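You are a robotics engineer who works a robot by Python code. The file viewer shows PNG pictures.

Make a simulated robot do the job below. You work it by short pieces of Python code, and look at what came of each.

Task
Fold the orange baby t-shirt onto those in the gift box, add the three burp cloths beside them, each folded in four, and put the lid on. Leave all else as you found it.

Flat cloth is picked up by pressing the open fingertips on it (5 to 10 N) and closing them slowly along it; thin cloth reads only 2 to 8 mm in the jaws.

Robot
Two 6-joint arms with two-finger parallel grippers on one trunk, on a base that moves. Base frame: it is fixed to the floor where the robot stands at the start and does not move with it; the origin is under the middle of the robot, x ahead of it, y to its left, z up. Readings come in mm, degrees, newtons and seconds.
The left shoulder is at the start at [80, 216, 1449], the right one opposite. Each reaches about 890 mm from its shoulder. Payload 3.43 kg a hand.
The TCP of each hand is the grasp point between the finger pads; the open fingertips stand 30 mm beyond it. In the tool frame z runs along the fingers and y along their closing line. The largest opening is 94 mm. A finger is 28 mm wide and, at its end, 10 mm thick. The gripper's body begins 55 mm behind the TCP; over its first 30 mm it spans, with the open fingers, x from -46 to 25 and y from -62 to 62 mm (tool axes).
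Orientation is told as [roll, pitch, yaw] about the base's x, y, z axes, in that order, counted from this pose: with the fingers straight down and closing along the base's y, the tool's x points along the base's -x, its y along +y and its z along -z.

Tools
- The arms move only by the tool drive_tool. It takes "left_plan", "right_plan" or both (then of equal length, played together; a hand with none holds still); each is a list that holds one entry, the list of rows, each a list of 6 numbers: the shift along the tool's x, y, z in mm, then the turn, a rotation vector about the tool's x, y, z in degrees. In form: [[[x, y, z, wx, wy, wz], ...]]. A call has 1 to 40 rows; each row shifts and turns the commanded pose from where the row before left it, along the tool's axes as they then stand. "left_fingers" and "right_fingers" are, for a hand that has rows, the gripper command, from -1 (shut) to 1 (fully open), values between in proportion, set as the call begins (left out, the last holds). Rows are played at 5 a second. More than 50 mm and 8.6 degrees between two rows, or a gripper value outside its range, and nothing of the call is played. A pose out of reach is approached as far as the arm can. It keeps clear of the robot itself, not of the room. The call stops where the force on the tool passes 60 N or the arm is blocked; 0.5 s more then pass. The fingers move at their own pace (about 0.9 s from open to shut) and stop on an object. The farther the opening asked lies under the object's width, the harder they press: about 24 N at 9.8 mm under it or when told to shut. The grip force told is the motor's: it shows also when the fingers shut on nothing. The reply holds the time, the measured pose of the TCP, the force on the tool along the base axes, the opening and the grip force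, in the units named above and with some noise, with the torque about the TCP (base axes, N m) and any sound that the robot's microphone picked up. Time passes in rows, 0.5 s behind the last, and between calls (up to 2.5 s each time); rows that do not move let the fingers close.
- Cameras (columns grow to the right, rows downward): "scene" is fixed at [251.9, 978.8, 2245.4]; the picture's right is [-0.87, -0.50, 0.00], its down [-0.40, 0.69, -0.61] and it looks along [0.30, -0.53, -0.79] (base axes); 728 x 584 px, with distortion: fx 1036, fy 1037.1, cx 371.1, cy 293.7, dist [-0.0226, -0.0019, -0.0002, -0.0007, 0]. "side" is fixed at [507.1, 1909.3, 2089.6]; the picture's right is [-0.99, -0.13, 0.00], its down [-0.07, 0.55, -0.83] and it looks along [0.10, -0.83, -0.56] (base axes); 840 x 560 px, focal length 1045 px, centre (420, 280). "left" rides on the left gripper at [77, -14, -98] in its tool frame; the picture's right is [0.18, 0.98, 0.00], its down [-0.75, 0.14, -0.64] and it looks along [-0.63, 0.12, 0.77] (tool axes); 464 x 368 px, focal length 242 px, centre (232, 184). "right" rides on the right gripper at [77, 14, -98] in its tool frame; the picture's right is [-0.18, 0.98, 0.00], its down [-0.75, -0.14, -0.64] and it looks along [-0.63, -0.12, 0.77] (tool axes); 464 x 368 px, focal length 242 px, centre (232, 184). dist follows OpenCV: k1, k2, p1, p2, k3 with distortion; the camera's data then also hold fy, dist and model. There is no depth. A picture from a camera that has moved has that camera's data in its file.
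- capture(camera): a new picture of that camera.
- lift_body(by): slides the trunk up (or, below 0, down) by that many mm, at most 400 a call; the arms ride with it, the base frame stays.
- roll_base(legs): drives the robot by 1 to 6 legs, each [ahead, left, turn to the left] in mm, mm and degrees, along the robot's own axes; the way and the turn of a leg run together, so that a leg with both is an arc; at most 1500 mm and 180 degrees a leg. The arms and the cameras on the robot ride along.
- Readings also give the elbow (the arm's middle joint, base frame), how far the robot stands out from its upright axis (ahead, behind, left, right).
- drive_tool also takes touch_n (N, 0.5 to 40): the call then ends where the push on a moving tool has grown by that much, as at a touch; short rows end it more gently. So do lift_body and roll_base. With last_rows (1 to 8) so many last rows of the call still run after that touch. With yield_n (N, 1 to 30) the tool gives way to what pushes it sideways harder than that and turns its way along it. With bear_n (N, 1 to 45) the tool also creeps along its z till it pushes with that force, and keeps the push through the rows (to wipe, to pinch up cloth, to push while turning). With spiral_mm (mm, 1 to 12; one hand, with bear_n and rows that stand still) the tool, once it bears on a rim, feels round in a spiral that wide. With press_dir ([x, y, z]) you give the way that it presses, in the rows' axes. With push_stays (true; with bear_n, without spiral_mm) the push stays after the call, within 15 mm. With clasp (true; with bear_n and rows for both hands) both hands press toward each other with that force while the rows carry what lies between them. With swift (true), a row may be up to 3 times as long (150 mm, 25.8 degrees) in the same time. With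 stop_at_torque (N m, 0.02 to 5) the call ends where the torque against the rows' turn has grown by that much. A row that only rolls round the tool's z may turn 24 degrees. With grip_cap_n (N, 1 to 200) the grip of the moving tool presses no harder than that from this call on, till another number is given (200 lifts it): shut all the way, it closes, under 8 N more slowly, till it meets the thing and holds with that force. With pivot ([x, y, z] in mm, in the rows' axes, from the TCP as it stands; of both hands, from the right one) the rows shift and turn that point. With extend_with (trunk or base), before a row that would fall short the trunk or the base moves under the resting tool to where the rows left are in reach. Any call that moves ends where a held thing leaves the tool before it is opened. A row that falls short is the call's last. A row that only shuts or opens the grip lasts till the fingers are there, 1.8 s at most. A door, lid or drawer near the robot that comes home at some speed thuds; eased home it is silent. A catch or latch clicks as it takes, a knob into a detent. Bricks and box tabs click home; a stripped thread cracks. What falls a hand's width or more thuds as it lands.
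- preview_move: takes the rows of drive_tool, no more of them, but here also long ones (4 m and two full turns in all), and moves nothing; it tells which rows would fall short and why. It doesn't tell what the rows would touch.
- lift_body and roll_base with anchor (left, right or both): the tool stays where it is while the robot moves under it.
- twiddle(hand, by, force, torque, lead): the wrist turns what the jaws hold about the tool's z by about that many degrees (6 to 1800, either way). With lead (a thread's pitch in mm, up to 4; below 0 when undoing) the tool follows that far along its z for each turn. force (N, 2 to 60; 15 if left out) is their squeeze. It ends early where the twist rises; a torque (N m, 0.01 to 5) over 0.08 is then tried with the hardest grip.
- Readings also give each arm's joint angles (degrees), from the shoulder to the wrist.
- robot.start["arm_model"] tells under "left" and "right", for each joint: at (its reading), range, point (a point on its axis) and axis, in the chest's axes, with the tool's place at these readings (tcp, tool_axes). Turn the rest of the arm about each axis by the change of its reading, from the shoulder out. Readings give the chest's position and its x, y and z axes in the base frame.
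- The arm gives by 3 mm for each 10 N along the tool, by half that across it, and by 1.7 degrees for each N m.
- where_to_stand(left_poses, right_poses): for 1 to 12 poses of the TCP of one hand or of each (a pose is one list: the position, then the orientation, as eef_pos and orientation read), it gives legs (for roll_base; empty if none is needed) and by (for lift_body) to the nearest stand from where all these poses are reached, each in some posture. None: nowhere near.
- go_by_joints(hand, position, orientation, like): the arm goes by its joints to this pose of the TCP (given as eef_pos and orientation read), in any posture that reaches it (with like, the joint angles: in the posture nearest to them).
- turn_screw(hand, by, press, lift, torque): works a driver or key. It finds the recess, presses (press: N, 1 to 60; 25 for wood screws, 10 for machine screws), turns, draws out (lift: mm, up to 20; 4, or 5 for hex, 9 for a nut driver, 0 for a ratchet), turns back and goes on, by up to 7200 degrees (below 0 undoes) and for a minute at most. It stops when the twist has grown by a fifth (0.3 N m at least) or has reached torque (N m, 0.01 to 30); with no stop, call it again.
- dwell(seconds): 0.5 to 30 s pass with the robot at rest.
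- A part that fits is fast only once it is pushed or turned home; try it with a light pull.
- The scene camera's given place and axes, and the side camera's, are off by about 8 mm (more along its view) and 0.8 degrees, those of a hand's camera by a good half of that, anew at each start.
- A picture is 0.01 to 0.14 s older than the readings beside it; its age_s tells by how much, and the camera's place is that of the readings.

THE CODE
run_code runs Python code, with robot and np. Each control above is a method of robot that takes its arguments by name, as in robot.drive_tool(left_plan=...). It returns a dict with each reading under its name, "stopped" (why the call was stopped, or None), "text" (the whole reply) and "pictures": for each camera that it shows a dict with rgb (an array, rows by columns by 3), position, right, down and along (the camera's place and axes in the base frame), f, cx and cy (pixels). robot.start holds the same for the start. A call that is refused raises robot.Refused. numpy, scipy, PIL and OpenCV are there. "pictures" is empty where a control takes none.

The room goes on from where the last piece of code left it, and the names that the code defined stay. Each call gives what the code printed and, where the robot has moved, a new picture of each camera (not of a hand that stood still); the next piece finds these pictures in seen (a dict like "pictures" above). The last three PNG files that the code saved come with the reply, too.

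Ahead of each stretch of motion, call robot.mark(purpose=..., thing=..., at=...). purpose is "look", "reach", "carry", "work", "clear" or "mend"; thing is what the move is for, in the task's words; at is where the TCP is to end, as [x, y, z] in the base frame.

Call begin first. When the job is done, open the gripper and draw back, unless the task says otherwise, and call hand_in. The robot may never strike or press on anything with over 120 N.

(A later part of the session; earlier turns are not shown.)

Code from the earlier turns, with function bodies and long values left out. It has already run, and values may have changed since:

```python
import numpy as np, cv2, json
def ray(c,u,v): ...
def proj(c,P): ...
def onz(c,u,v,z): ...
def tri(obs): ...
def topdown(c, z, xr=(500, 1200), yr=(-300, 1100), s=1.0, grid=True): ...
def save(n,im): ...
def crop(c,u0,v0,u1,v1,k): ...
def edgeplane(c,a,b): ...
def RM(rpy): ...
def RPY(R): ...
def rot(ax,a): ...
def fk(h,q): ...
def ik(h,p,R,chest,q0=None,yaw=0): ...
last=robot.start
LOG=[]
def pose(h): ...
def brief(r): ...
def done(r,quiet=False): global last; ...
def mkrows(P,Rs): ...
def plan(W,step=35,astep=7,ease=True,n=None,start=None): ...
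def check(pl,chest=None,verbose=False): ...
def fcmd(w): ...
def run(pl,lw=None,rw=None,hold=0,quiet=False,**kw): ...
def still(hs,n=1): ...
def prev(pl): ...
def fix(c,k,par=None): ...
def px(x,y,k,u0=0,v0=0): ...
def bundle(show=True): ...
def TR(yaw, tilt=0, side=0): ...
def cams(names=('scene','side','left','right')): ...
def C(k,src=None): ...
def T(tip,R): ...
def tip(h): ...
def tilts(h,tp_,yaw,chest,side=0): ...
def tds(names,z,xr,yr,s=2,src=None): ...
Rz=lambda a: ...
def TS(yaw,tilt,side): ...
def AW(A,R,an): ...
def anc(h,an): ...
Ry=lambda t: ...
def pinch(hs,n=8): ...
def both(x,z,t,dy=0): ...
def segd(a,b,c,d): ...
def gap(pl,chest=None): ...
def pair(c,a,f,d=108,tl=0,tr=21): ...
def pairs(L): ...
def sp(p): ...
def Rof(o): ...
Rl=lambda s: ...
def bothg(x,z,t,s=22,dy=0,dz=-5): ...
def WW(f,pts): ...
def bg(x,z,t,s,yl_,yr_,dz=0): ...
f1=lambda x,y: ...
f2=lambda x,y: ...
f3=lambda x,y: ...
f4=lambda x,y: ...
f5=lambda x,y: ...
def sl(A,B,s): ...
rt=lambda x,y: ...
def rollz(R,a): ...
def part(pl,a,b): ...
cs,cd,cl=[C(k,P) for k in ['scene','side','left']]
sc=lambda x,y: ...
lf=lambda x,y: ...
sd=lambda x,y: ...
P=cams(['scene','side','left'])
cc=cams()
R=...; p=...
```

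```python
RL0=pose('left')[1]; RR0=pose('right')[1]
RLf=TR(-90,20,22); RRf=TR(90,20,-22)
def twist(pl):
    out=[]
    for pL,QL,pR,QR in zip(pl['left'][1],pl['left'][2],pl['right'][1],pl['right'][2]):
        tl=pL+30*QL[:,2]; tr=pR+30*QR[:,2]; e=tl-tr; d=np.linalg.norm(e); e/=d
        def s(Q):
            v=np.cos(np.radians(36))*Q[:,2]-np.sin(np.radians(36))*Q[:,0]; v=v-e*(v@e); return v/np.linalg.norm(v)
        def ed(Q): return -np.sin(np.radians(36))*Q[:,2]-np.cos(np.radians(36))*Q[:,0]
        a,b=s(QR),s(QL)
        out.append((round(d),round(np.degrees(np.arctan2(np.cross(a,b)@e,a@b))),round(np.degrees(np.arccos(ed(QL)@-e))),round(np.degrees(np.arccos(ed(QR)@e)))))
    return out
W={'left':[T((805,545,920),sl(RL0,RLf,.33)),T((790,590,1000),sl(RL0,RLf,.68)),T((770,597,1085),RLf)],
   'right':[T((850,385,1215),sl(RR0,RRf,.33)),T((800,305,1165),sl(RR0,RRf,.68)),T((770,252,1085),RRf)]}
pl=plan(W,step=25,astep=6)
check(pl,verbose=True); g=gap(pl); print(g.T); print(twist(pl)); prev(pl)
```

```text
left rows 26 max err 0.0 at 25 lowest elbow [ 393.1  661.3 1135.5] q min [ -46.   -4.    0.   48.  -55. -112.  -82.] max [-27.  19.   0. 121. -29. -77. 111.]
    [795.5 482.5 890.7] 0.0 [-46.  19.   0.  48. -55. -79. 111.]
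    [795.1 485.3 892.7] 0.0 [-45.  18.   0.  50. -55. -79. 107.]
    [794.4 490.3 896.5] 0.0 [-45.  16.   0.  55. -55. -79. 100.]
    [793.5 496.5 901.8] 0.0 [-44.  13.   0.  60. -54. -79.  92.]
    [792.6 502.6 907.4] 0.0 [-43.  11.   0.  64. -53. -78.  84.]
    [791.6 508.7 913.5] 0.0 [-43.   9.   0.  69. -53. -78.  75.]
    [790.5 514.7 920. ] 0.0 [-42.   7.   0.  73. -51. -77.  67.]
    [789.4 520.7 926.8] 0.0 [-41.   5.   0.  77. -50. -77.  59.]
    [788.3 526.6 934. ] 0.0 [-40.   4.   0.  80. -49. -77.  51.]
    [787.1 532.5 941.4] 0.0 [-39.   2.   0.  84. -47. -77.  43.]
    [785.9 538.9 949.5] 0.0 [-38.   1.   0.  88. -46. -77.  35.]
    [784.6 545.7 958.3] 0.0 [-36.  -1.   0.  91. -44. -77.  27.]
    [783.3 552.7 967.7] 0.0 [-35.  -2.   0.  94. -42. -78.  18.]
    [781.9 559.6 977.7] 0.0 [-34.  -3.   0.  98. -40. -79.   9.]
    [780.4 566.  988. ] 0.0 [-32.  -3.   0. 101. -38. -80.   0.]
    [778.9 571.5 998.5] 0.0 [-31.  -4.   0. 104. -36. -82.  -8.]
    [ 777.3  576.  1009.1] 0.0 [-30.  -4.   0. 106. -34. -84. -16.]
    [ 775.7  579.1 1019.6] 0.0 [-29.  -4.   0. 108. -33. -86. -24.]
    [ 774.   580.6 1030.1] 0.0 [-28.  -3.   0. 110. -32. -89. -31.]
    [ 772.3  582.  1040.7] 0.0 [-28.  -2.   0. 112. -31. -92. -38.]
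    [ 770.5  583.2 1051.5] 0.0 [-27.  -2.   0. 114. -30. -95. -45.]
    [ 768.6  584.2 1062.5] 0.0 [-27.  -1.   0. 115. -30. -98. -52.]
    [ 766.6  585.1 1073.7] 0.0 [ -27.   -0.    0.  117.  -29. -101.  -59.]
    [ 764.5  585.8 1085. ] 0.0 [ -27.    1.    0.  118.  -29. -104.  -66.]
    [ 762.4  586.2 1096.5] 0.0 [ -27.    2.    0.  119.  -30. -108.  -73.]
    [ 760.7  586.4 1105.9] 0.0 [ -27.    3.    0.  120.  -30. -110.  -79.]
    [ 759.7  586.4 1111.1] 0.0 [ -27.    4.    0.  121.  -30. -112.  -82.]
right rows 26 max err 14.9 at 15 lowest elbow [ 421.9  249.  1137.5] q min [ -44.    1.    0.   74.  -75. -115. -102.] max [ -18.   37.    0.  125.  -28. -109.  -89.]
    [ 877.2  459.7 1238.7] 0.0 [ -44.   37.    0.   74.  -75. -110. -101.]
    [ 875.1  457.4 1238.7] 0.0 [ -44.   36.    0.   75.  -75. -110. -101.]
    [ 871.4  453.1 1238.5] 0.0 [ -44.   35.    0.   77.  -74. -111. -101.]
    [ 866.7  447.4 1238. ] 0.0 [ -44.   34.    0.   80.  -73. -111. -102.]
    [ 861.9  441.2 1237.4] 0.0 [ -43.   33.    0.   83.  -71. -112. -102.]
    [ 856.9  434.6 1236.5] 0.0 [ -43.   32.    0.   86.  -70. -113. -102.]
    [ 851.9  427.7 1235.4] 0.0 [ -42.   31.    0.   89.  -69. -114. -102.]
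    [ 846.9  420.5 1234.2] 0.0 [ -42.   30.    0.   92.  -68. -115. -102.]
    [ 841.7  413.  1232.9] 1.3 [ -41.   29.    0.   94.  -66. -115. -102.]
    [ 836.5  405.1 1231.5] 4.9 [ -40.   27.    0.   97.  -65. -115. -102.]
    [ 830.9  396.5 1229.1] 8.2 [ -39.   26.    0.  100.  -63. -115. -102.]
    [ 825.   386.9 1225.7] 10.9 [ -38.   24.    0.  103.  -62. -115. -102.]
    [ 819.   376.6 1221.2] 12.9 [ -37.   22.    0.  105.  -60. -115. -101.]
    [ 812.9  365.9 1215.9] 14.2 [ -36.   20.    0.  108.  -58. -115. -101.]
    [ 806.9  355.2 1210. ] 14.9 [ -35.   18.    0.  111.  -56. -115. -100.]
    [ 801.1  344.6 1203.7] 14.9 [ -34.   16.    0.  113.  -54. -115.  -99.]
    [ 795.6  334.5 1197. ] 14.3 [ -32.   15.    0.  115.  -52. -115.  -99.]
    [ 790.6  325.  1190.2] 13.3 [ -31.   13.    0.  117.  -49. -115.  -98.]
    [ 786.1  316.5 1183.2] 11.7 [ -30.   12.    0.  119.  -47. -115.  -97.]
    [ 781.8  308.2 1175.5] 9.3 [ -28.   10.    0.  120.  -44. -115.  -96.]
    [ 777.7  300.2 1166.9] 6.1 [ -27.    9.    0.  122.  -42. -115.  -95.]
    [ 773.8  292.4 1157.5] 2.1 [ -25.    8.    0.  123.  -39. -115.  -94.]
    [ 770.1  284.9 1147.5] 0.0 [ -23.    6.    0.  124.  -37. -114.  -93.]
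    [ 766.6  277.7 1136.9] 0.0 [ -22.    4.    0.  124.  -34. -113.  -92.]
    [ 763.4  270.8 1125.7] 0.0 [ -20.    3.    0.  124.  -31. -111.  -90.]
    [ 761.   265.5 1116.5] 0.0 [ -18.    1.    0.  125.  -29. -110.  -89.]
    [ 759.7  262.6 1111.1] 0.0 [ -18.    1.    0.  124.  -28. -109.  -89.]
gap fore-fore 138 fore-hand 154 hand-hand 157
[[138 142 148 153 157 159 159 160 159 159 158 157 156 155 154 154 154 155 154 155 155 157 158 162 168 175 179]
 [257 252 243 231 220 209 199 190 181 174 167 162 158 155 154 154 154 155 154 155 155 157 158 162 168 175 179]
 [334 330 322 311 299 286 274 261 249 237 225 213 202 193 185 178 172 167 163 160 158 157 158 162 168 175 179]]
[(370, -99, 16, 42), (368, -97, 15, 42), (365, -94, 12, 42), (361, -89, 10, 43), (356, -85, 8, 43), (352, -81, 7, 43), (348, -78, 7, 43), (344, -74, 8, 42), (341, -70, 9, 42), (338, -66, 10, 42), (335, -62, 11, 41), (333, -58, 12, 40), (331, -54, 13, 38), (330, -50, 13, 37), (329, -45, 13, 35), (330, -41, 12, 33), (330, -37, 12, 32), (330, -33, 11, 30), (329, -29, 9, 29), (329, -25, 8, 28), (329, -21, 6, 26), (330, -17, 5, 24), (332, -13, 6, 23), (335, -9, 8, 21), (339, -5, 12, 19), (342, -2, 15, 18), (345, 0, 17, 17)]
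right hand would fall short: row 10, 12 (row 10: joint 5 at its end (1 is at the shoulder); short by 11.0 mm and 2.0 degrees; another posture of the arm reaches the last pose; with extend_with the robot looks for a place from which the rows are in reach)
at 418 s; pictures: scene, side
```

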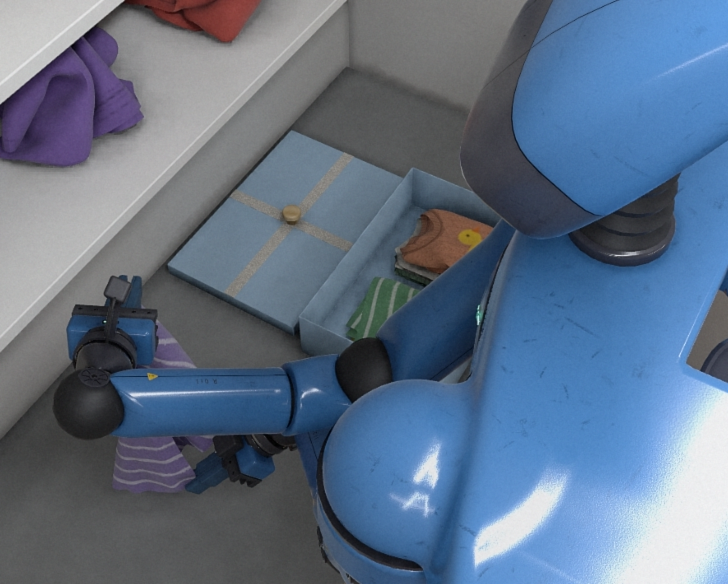

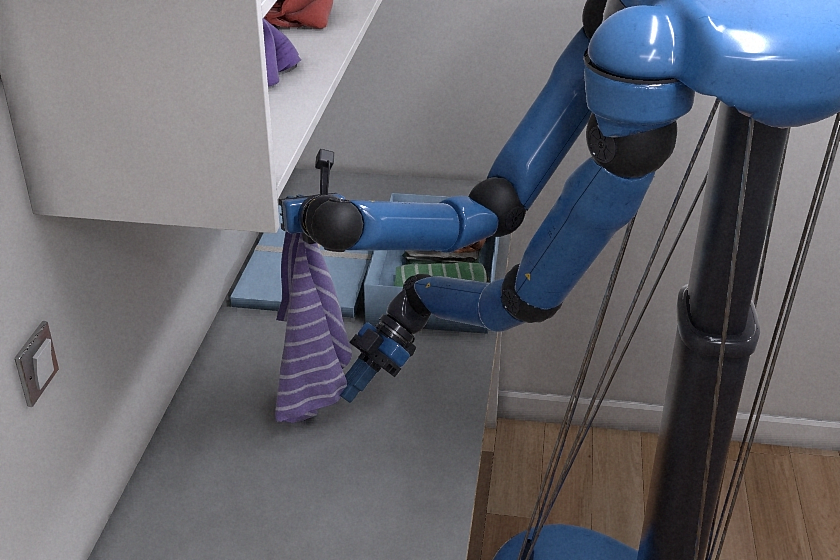

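```python
W={'left':[T((808,555,935),sl(RL0,RLf,.33)),T((795,597,1010),sl(RL0,RLf,.68)),T((770,600,1085),RLf)],
   'right':[T((850,365,1195),sl(RR0,RRf,.28)),T((805,290,1140),sl(RR0,RRf,.62)),T((770,245,1085),RRf)]}
pl=plan(W,step=25,astep=6)
check(pl); g=gap(pl); print(twist(pl)); 
r=robot.preview_move(**{h+'_plan':[v[0][:40]] for h,v in pl.items()}); print(r['text'])
```

```text
left rows 26 max err 0.0 at 25 lowest elbow [ 394.3  660.8 1135.5] q min [ -46.   -4.    0.   48.  -55. -112.  -82.] max [-26.  19.   0. 121. -29. -78. 111.]
right rows 26 max err 0.0 at 2 lowest elbow [ 420.3  247.7 1137.2] q min [ -44.    0.    0.   74.  -75. -114. -102.] max [ -16.   37.    0.  125.  -27. -108.  -90.]
gap fore-fore 137 fore-hand 137 hand-hand 146
[(370, -99, 16, 42), (366, -97, 15, 41), (360, -94, 13, 41), (353, -91, 12, 40), (347, -87, 11, 38), (341, -84, 11, 37), (336, -80, 12, 36), (331, -76, 13, 35), (327, -72, 14, 33), (324, -68, 14, 32), (322, -64, 15, 31), (322, -60, 16, 29), (322, -55, 16, 28), (324, -51, 16, 26), (326, -46, 16, 25), (329, -42, 15, 24), (331, -38, 14, 23), (333, -34, 13, 22), (334, -30, 12, 21), (335, -26, 11, 21), (337, -22, 10, 20), (340, -18, 9, 19), (342, -14, 9, 19), (346, -10, 11, 18), (350, -5, 13, 18), (353, -2, 15, 17), (355, 0, 17, 17)]
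every row is in reach
at 418 s; pictures: scene, side
```

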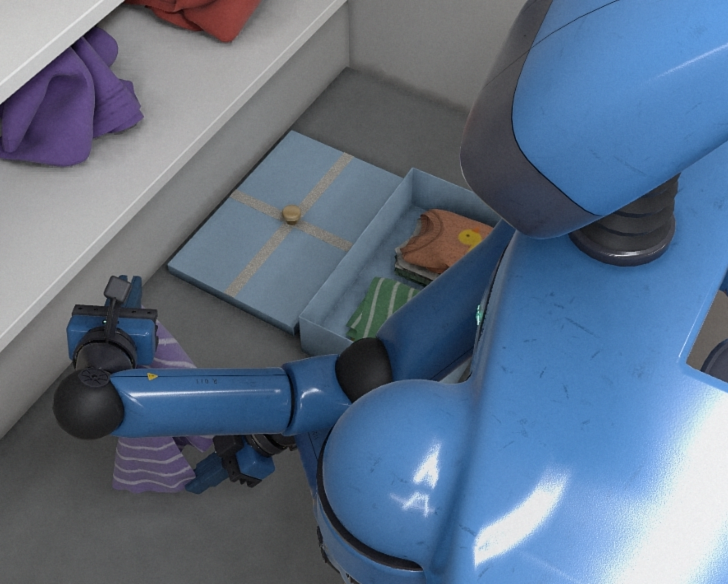

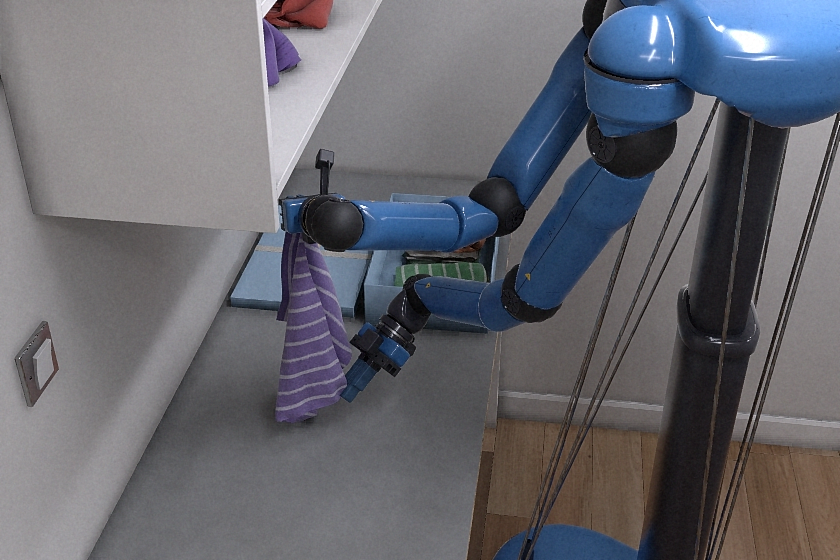

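```python
robot.mark(purpose='work',thing='purple burp cloth',at=[760,589,1111])
r=run(pl,hold=4)
cc=cams(('left','right'))
print(tip('left'),tip('right'))
```

```text
t 424.2 stopped None chest [ 302.5  452.  1499.3]
  left [ 759.6  589.3 1111.4] [ 20.1  22.  -89.9] F [ 0.7  0.4 -0.9] w 2.4 g 24.5 q [ -26.    4.    0.  121.  -30. -112.  -82.]
  right [ 760.5  256.2 1110.1] [-20.4  22.2  89.9] F [-0.2  0.6  0.1] w 6.0 g 24.2 q [ -17.    0.    0.  125.  -28. -108.  -90.]
   left joints allow a turn about the tool's z of: [90.0, -250.0] | right joints allow a turn about the tool's z of: [260.0, -80.0]
[ 769.9  599.9 1085.3] [ 770.9  245.6 1084.1]
at 424 s; pictures: scene, right, left, side
```

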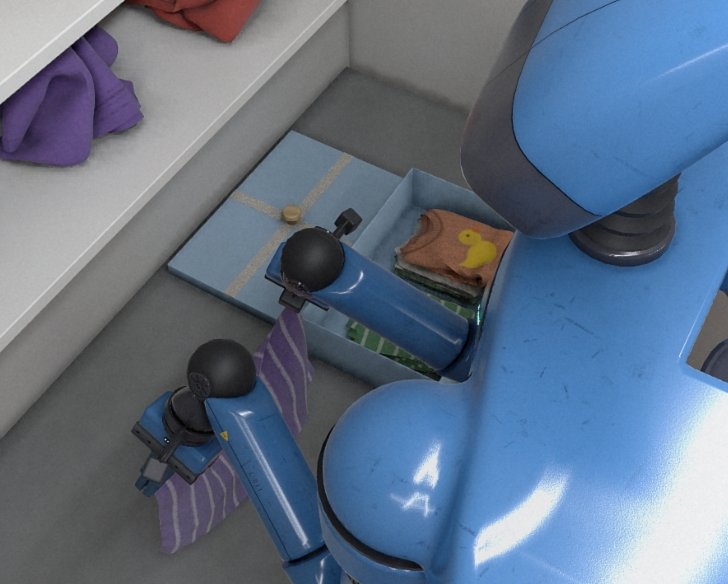

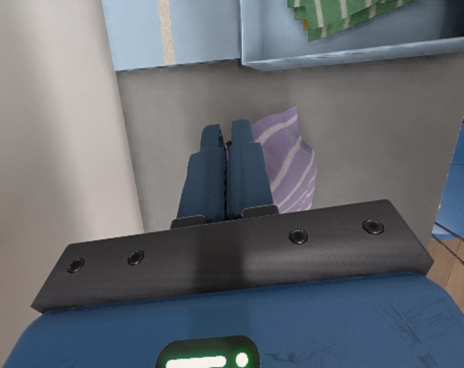

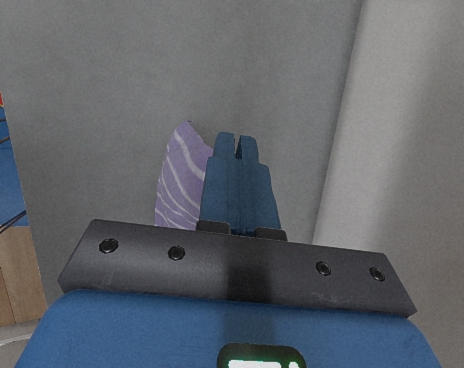

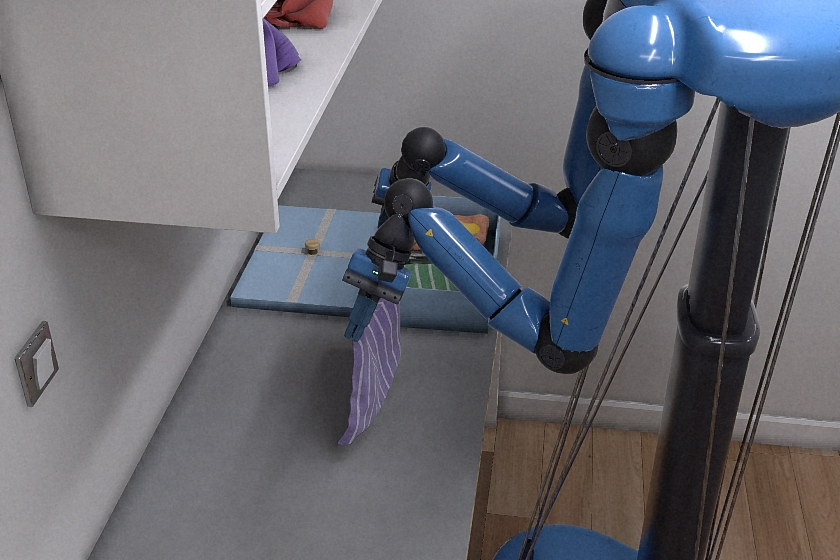

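```python
cc=cams()
save('a',crop(cc['scene'],110,270,380,584,3))
save('b',crop(cc['side'],290,230,460,470,4))
save('c',np.hstack([crop(cc['left'],120,80,320,260,3),crop(cc['right'],160,80,360,260,3)]))
```

```text
at 427 s; pictures: a.png, b.png, c.png
```

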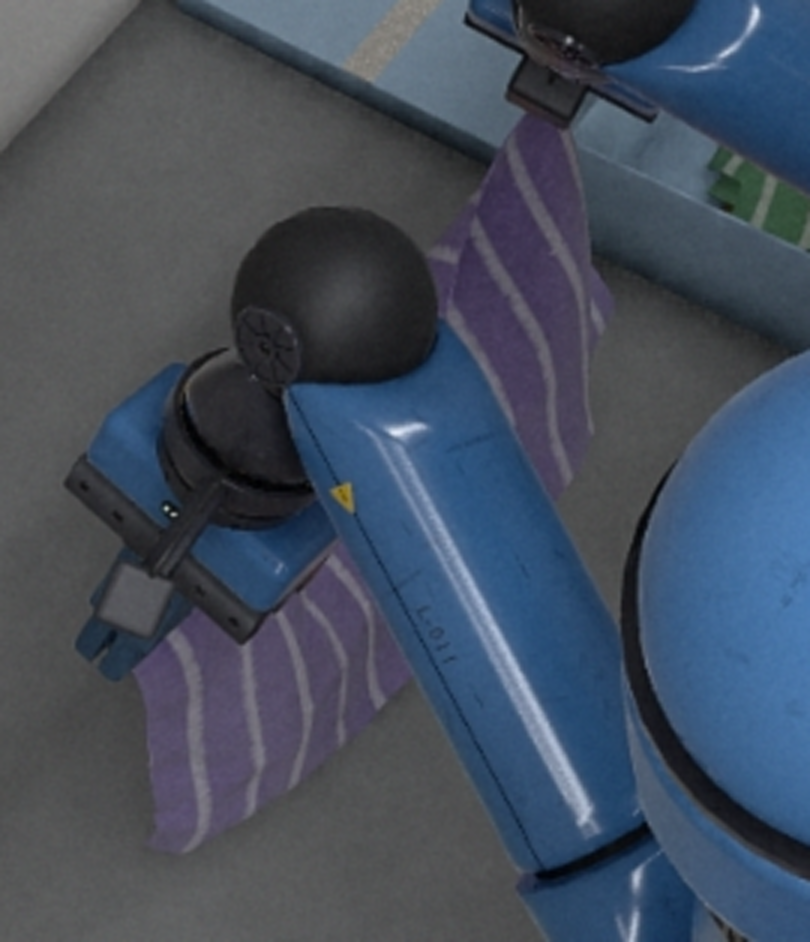

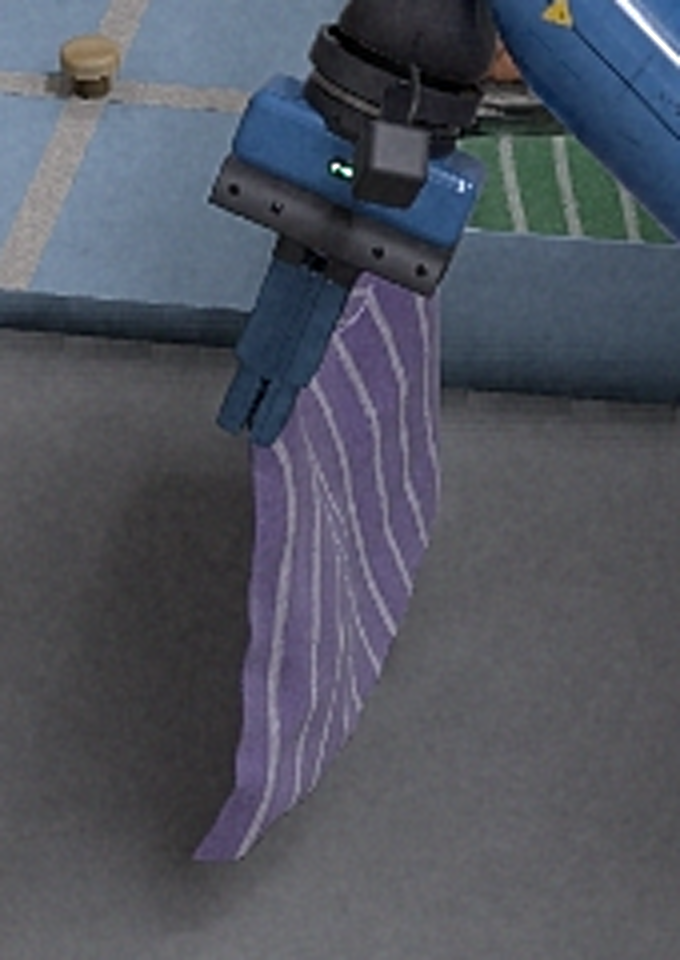

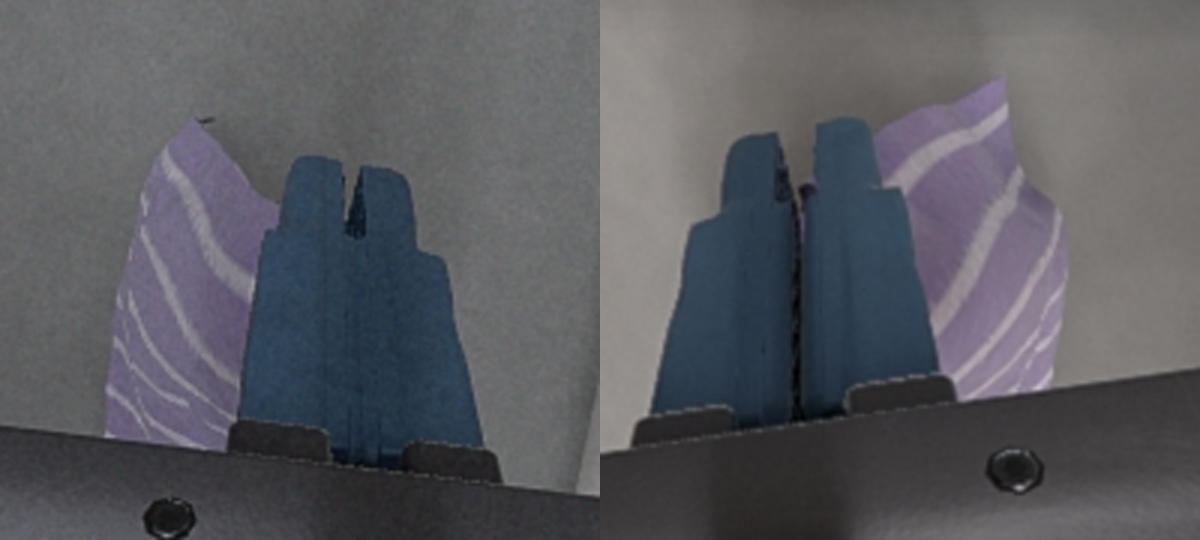

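```python
S=C('scene',cc);D=C('side',cc);L=C('left',cc);Rr=C('right',cc)
print(tri([(S,*px(150,848,3,110,270)),(D,*px(193,858,4,290,230)),(L,*px(197,120,3,120,80))]))
print(tri([(S,*px(613,310,3,110,270)),(Rr,*px(403,76,3,160,80))]))
# corner in grips
for c,h,u,v,u0 in [(L,'left',356,180,120),(Rr,'right',205,185,160)]:
    p,R=pose(h); o,d=ray(c,*px(u,v,3,u0,80)); 
    o_=R.T@(o-p); d_=R.T@d; t=-o_[1]/d_[1]; print(h,'on y=0 plane',o_+t*d_, 'at x=14',o_+(14-o_[0])/d_[0]*d_,'at x=0',o_+(0-o_[0])/d_[0]*d_)
```

```text
(array([796.4, 598.5, 851.4]), [1.4, 6.0, 7.3])
(array([767.9, 232.6, 853.4]), [2.8, 2.8])
left on y=0 plane [14.   0.  19.8] at x=14 [14.   0.  19.9] at x=0 [ 0.   3.3 45.3]
right on y=0 plane [ 8.9  0.  15.3] at x=14 [14.   1.1  6.2] at x=0 [ 0.  -2.  30.9]
at 427 s; pictures: none, as the robot has not moved
```

```python
def bp(x,z,t,s,yl_,yr_): return T((x,yl_,z),TR(-90,t,s)),T((x,yr_,z),TR(90,t,-s))
pts=[(815,1074,20,22,614,240),(842,1054,17,22,617,238),(822,1034,14,22,617,238),(772,1005,12,22,617,238),(712,967,8,22,617,238),(652,930,4,22,617,238),(612,910,1,22,617,238),(592,903,0,22,617,238)]
pl=plan(WW(bp,pts),step=17,astep=5)
check(pl); g=gap(pl)
r=robot.preview_move(**{h+'_plan':[v[0][:40]] for h,v in pl.items()}); print(r['text'])
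```

```text
left rows 24 max err 0.0 at 5 lowest elbow [ 384.4  666.5 1135.2] q min [ -34.  -16.    0.  103.  -30. -112.  -84.] max [ -19.   12.    0.  121.  -19. -105.  -60.]
right rows 24 max err 0.0 at 10 lowest elbow [ 378.1  235.1 1135.2] q min [ -23.  -20.    0.  106.  -28. -108.  -91.] max [ -12.   10.    0.  125.  -20. -100.  -69.]
gap fore-fore 188 fore-hand 188 hand-hand 188
every row is in reach
at 429 s; pictures: scene, side
```

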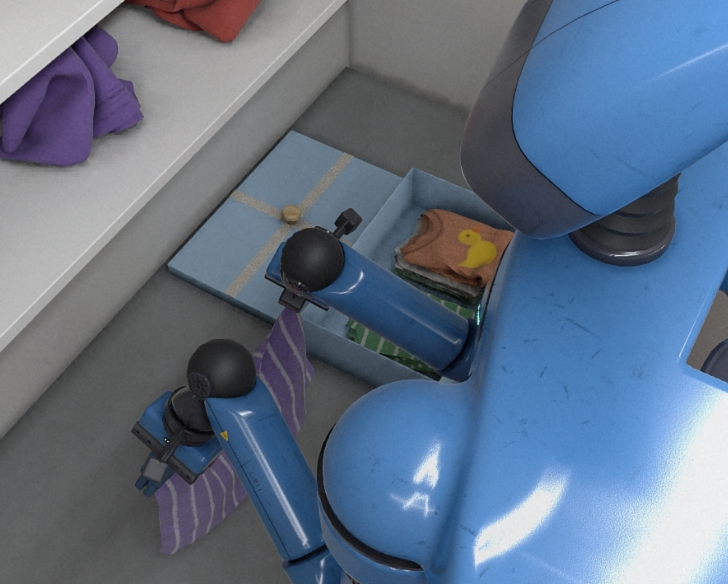

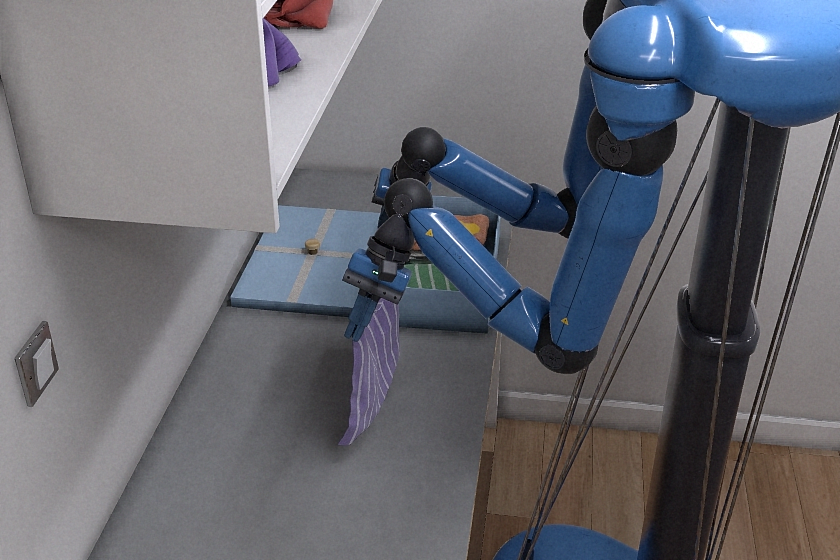

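```python
robot.mark(purpose='work',thing='purple burp cloth',at=[592,606,931])
r=run(pl,hold=2)
cc=cams()
save('a',tds(['scene','side'],802,(540,900),(170,680),2,cc))
print(tip('left'),tip('right'))
```

```text
t 434.7 stopped None chest [ 302.4  452.  1499.3]
  left [591.8 606.5 931.1] [  0.   22.1 -89.8] F [1.8 1.1 1.1] w 2.3 g 24.3 q [ -34.  -16.    0.  110.  -19. -105.  -60.]
  right [592.2 250.  930.9] [ 0.  21.8 89.7] F [-0.2  0.5  0.2] w 6.0 g 23.8 q [ -23.  -20.    0.  112.  -20. -100.  -69.]
   left joints allow a turn about the tool's z of: [110.0, -230.0] | right joints allow a turn about the tool's z of: [240.0, -100.0]
[591.8 617.8 903.3] [592.1 238.9 903. ]
at 435 s; pictures: scene, right, left, side
```

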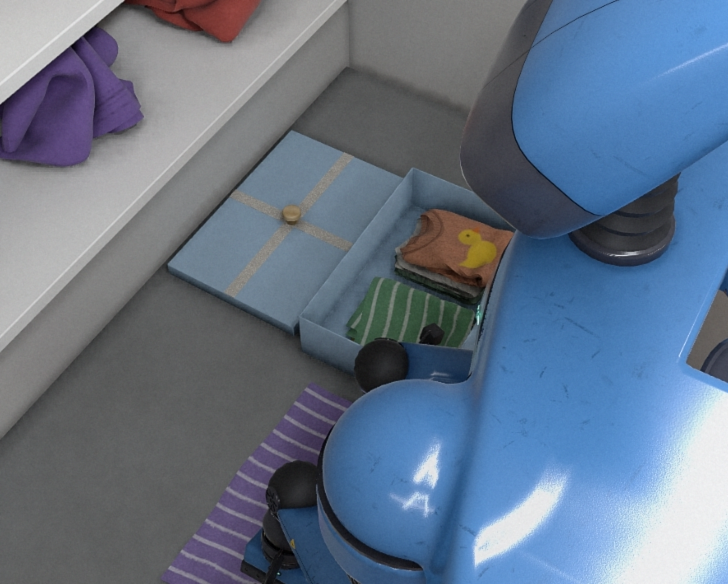

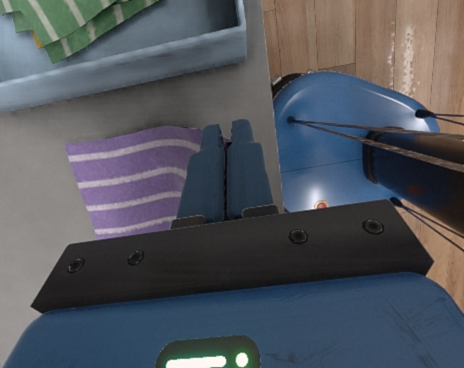

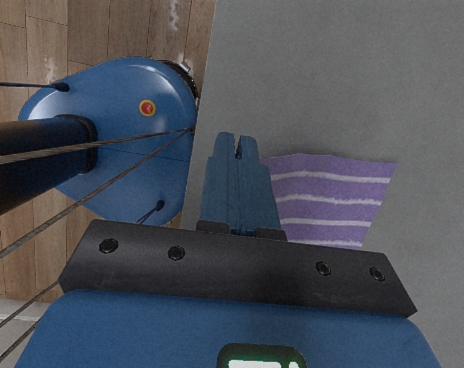

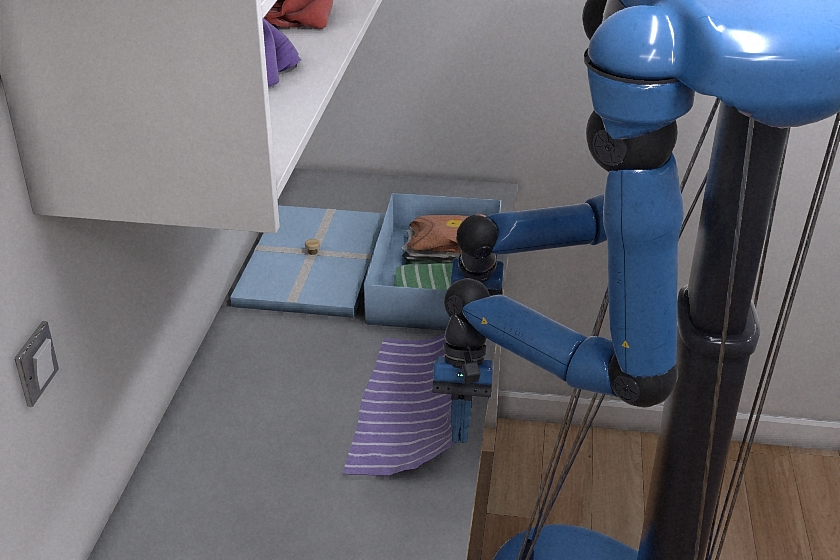

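```python
im=tds(['scene','side','left','right'],802,(540,900),(170,680),1.5,cc)
save('a',im[:,:im.shape[1]//2]); save('b',im[:,im.shape[1]//2:])
S=C('scene',cc);D=C('side',cc);L=C('left',cc);Rr=C('right',cc)
print(onz(S,311,383,802),onz(S,163,579,802),onz(D,383,340,802),onz(D,344,473,802),onz(L,398,163,802),onz(Rr,66,145,802))
```

```text
[778.2 223.4 802. ] [788.6 615.2 802. ] [780.7 231.6 802. ] [790.3 615.8 802. ] [788.4 618.  802. ] [779.6 225.1 802. ]
at 435 s; pictures: a.png, b.png
```

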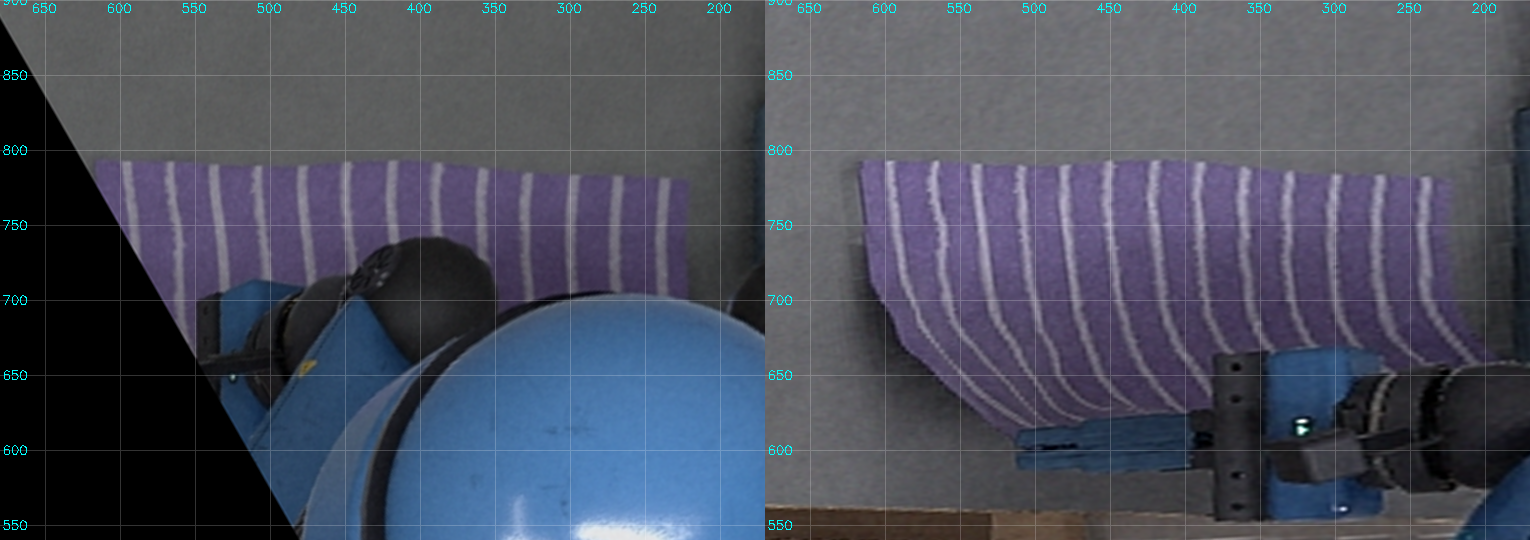

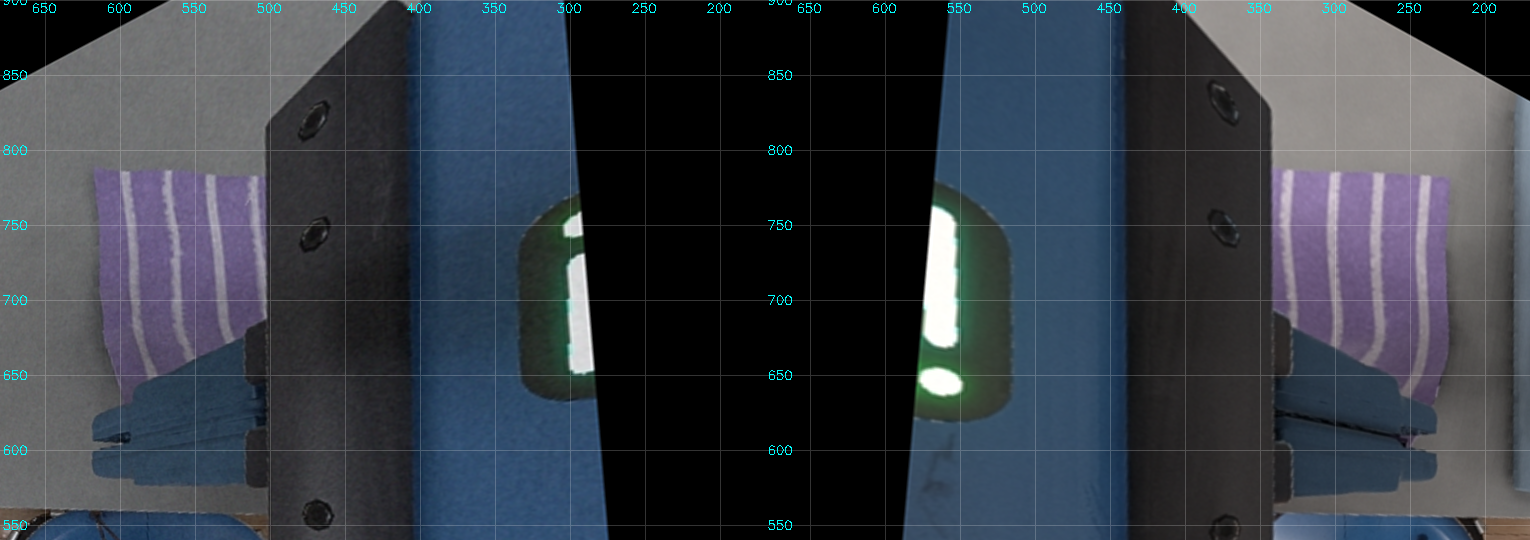

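```python
def bq(x,z,t,yl_,yr_,dx): return T((x+dx,yl_,z),TR(-90,t,22)),T((x-dx,yr_,z),TR(90,t,-22))
pts=[(622,902,0,614,235,1),(670,890,-4,611,232,2),(719,860,-8,609,231,3),(747,830,-11,608,230,4),(759,814,-12,608,230,4)]
pl=plan(WW(bq,pts),step=14,astep=5)
check(pl); g=gap(pl)
r=robot.preview_move(**{h+'_plan':[v[0][:40]] for h,v in pl.items()}); print(r['text'])
if 'every row' in r['text']:
    robot.mark(purpose='work',thing='purple burp cloth',at=[769,597,841])
    r=run(pl,hold=1)
    cc=cams()
    im=tds(['scene','side','left','right'],804,(600,860),(170,680),1.5,cc)
    save('a',np.vstack([im[:,:im.shape[1]//2],im[:,im.shape[1]//2:]]))
    print(tip('left'),tip('right'))
```

```text
left rows 17 max err 0.0 at 11 lowest elbow [ 385.7  665.8 1135.2] q min [ -34.  -16.    0.   46.  -19. -105.  -68.] max [-19.  23.   0. 109. -16. -87. -59.]
right rows 17 max err 0.0 at 11 lowest elbow [ 377.1  235.  1135.2] q min [ -23.  -20.    0.   55.  -21. -101.  -77.] max [-10.  17.   0. 112. -19. -88. -69.]
gap fore-fore 202 fore-hand 202 hand-hand 202
every row is in reach
t 441.3 stopped None chest [ 302.   452.  1499.3]
  left [768.6 596.  841.3] [-11.8  22.  -90. ] F [0.1 0.8 1.5] w 2.3 g 24.1 q [-19.  22.   0.  46. -16. -88. -65.]
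  right [760.6 241.  841.9] [11.9 21.8 90.1] F [-1.2  1.7 -0.2] w 6.0 g 24.0 q [-10.  16.   0.  56. -19. -88. -74.]
   left joints allow a turn about the tool's z of: [100.0, -230.0] | right joints allow a turn about the tool's z of: [240.0, -90.0]
[762.5 607.  814.1] [754.4 230.1 814.6]
at 441 s; pictures: scene, right, left, side, a.png
```

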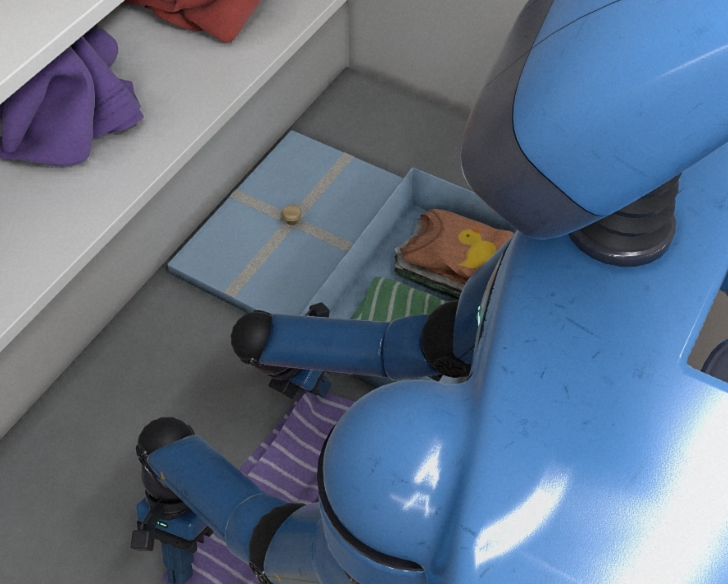

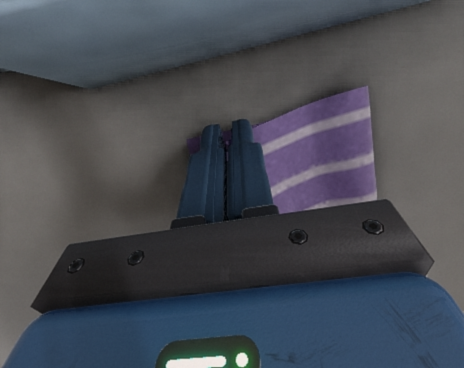

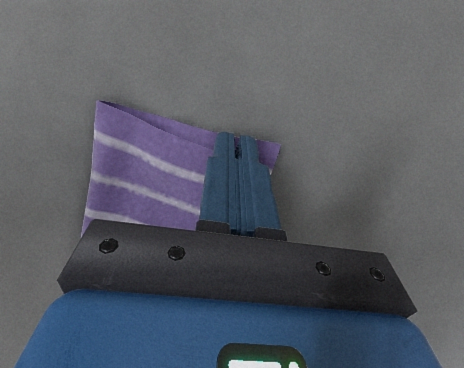

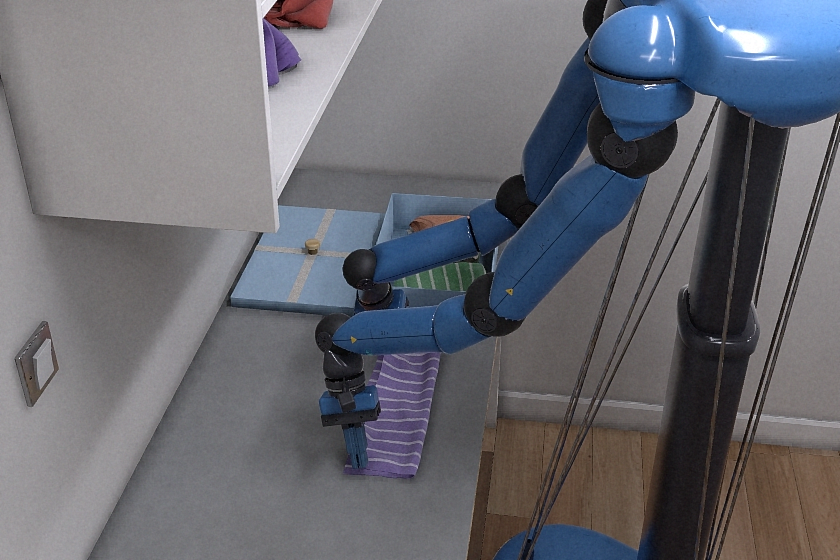

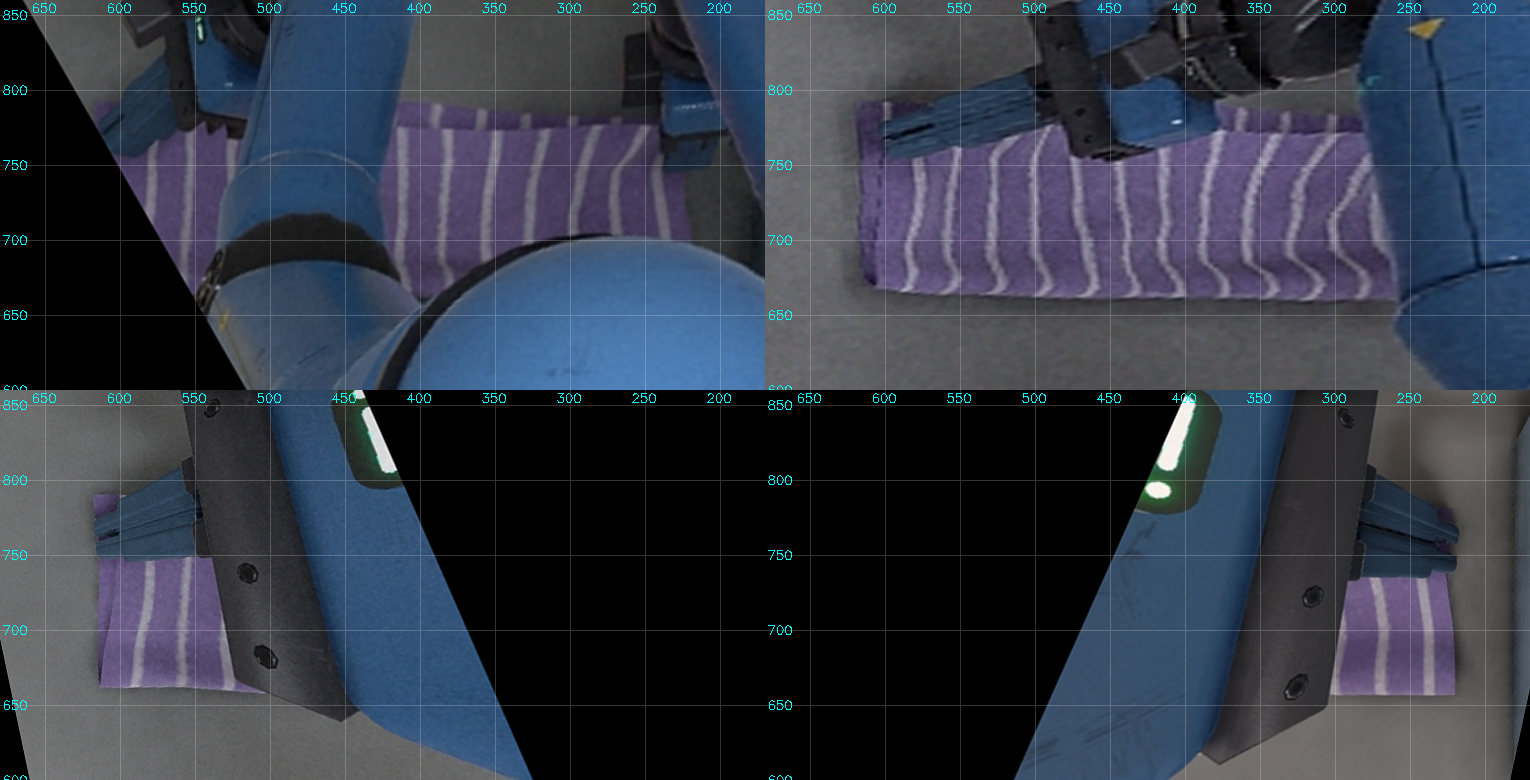

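```python
for i,r_ in list(enumerate(LOG))[-42:]:
    try:
        s=''
        for h in ['left','right']:
            p=np.array(r_[h+'_eef_pos']);R=RM(r_[h+'_orientation']); s+=' %s %s %s w%.0f |'%(h[0],(p+30*R[:,2]).round().astype(int),np.round(r_[h+'_orientation']).astype(int),r_[h+'_width'])
        print(i,r_['time'],s,np.round(r_['chest position']).astype(int))
    except Exception as e: print(i,e)
```

```text
127 309.6  l [739 600 813] [-12  12 -90] w2 | r [738 234 813] [12  0 90] w2 | [ 276  454 1499]
128 310.3  l [743 608 813] [-12  12 -90] w2 | r [744 234 812] [12  0 90] w2 | [ 276  454 1499]
129 311.6  l [752 609 814] [-12  12 -90] w40 | r [751 233 813] [12  0 90] w40 | [ 275  454 1499]
130 313.5  l [765 592 875] [  -5    1 -112] w46 | r [725 299 872] [ 3  1 62] w44 | [ 275  454 1499]
131 316.3  l [778 565 879] [   0    0 -150] w46 | r [648 408 807] [0 0 0] w44 | [ 275  454 1499]
132 317.3  l [778 565 879] [   0    0 -150] w46 | r [649 408 803] [0 0 0] w44 | [ 275  454 1499]
133 322.6  l [778 565 879] [   0    0 -150] w46 | r [650 408 802] [0 0 0] w2 | [ 274  453 1499]
134 324.4  l [756 407 838] [  0   0 180] w49 | r [649 408 809] [  0 -20   0] w2 | [ 275  453 1499]
135 326.0  l [750 406 803] [  0  -1 180] w46 | r [649 408 809] [  0 -20   0] w2 | [ 275  454 1499]
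136 328.4  l [750 406 804] [  0  -1 180] w6 | r [649 408 809] [  0 -20   0] w2 | [ 275  454 1499]
137 335.4  l [ 764  376 1112] [ 22   0 -90] w5 | r [ 765  266 1112] [-22 -10  94] w2 | [ 275  454 1499]
138 337.9  l [ 765  117 1112] [ 22   0 -90] w4 | r [ 766    7 1112] [-22 -10  94] w2 | [ 276  194 1499]
139 338.7  l [ 765  115 1112] [ 22   0 -90] w4 | r [ 766    4 1112] [-22 -10  94] w2 | [ 276  192 1499]
140 341.0  l [817 109 998] [ 20   0 -90] w4 | r [817  -1 997] [-20 -11  94] w2 | [ 276  192 1499]
141 344.8  l [614 109 840] [  6   0 -90] w4 | r [614  -2 840] [ -6 -10  91] w2 | [ 276  192 1499]
142 345.7  l [609 109 841] [  7   0 -90] w24 | r [609  -1 841] [ -7 -10  91] w24 | [ 276  192 1499]
143 348.1  l [689 290 990] [ 10  -3 -70] w24 | r [665  -5 985] [-8  0 90] w24 | [ 276  191 1499]
144 350.6  l [715 553 990] [ 10  -3 -70] w24 | r [693 256 985] [-8  0 90] w24 | [ 303  454 1499]
145 354.9  l [1000  636 1076] [-2 -1 68] w56 | r [ 780  394 1088] [  0 -60  25] w45 | [ 303  452 1499]
146 357.8  l [1000  637  873] [-2 -1 68] w56 | r [780 394 884] [  0 -60  25] w45 | [ 302  452 1294]
147 359.3  l [1007  646  802] [ 0  0 72] w54 | r [780 394 883] [  0 -60  25] w45 | [ 303  452 1294]
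148 365.4  l [1007  646  802] [ 0  0 72] w4 | r [780 394 883] [  0 -60  25] w45 | [ 302  452 1294]
149 368.5  l [1007  646 1006] [ 0  0 72] w4 | r [ 780  394 1087] [  0 -60  25] w45 | [ 303  452 1499]
150 373.5  l [ 891  480 1229] [ 67 -18 -24] w4 | r [760 420 951] [  0 -62   0] w45 | [ 303  452 1499]
151 376.0  l [ 891  480 1229] [ 66 -19 -24] w4 | r [760 420 951] [  0 -62   0] w45 | [ 302  452 1499]
152 382.8  l [ 891  480 1229] [ 66 -18 -24] w4 | r [836 422 886] [  0 -68  19] w36 | [ 303  452 1499]
153 384.3  l [ 891  480 1229] [ 66 -19 -24] w4 | r [836 422 886] [  0 -68  19] w36 | [ 303  452 1499]
154 385.0  l [ 891  480 1229] [ 66 -19 -24] w4 | r [836 422 886] [  0 -68  19] w36 | [ 303  452 1499]
155 385.7  l [ 891  480 1229] [ 66 -19 -24] w4 | r [836 422 886] [  0 -68  19] w36 | [ 302  452 1499]
156 387.2  l [ 891  481 1229] [ 66 -18 -24] w4 | r [902 452 855] [  0 -68   8] w40 | [ 303  452 1499]
157 388.4  l [ 891  480 1229] [ 66 -19 -24] w4 | r [903 452 855] [  0 -68   8] w6 | [ 303  452 1499]
158 393.6  l [ 843  607 1011] [ 18 -55 -24] w4 | r [ 881  383 1175] [-43  56 136] w6 | [ 302  452 1499]
159 394.9  l [824 586 964] [  0 -62 -15] w45 | r [ 886  409 1228] [  -1   70 -175] w6 | [ 302  452 1499]
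160 397.4  l [824 586 965] [  0 -62 -16] w45 | r [ 886  409 1228] [  -1   70 -176] w6 | [ 302  452 1499]
161 406.1  l [745 467 909] [  0 -64  14] w45 | r [ 891  435 1229] [-13  70 106] w6 | [ 302  452 1499]
162 409.1  l [745 467 909] [  0 -64  14] w45 | r [ 891  435 1228] [-13  70 106] w6 | [ 302  452 1499]
163 411.4  l [829 481 876] [  0 -54  48] w58 | r [ 891  435 1228] [-13  70 106] w6 | [ 303  452 1499]
164 413.8  l [809 498 875] [  0 -54  48] w58 | r [ 891  435 1228] [-13  70 106] w6 | [ 302  452 1499]
165 416.5  l [812 501 873] [  0 -54  48] w2 | r [ 891  435 1228] [-13  70 106] w6 | [ 302  452 1499]
166 424.2  l [ 770  600 1085] [ 20  22 -90] w2 | r [ 771  246 1084] [-20  22  90] w6 | [ 302  452 1499]
167 434.7  l [592 618 903] [  0  22 -90] w2 | r [592 239 903] [ 0 22 90] w6 | [ 302  452 1499]
168 441.3  l [762 607 814] [-12  22 -90] w2 | r [754 230 815] [12 22 90] w6 | [ 302  452 1499]
at 441 s; pictures: none, as the robot has not moved
```

```python
robot.mark(purpose='work',thing='purple burp cloth',at=[775,599,840])
pl=plan({'left':[T((769,611,813),TR(-90,-12,22))],'right':[T((761,229,813),TR(90,-12,-22))]},n=1,ease=False)
run(pl,quiet=True)
robot.mark(purpose='clear',thing='purple burp cloth',at=[784,599,841])
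pl=plan({'left':[T((778,612,814),TR(-90,-12,22))],'right':[T((770,228,814),TR(90,-12,-22))]},n=4,ease=False)
run(pl,lw=40,rw=40,quiet=True)
W={'left':[T((781,608,842),TR(-92,-10,17)),T((790,600,876),TR(-112,-4,6))],'right':[T((772,234,842),TR(88,-10,-17)),T((748,305,874),TR(62,-3,-4))]}
pl=plan(W,step=22,astep=6)
check(pl); gap(pl)
r=robot.preview_move(**{h+'_plan':[v[0][:40]] for h,v in pl.items()}); print(r['text'])
if 'every row' in r['text']:
    robot.mark(purpose='reach',thing='purple burp cloth',at=[748,305,904])
    r=run(pl,lw=46,rw=44)
    cc=cams()
    im=tds(['scene','side','left','right'],804,(600,860),(170,680),1.5,cc)
    save('a',np.vstack([im[:,:im.shape[1]//2],im[:,im.shape[1]//2:]]))
    print(tip('left'),tip('right'))
```

```text
left rows 8 max err 0.0 at 8 lowest elbow [ 497.1  642.8 1154.9] q min [ -18.   13.    0.   40.  -17.  -94. -100.] max [-13.  26.   0.  75.  -5. -85. -66.]
right rows 8 max err 0.0 at 8 lowest elbow [ 450.1  251.6 1141.6] q min [-12.   5.   0.  50. -19. -95. -77.] max [ -8.  20.   0.  86.  -3. -87. -49.]
gap fore-fore 209 fore-hand 209 hand-hand 209
every row is in reach
t 445.5 stopped None chest [ 302.3  452.1 1499.3]
  left [792.  597.2 906.4] [  -5.9    4.1 -111.8] F [-1.2  0.4 -0.1] w 46.3 g 0.1 q [ -12.   13.    0.   76.   -5.  -94. -100.]
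  right [749.2 307.  904.7] [ 0.8  5.1 61.6] F [-1.4 -1.5  0.7] w 44.0 g 0.0 q [-12.   5.   0.  86.  -3. -95. -49.]
   left joints allow a turn about the tool's z of: [70.0, -270.0] | right joints allow a turn about the tool's z of: [220.0, -120.0]
[789.9 600.3 876.6] [747.6 304.9 874.8]
at 445 s; pictures: scene, right, left, side, a.png
```

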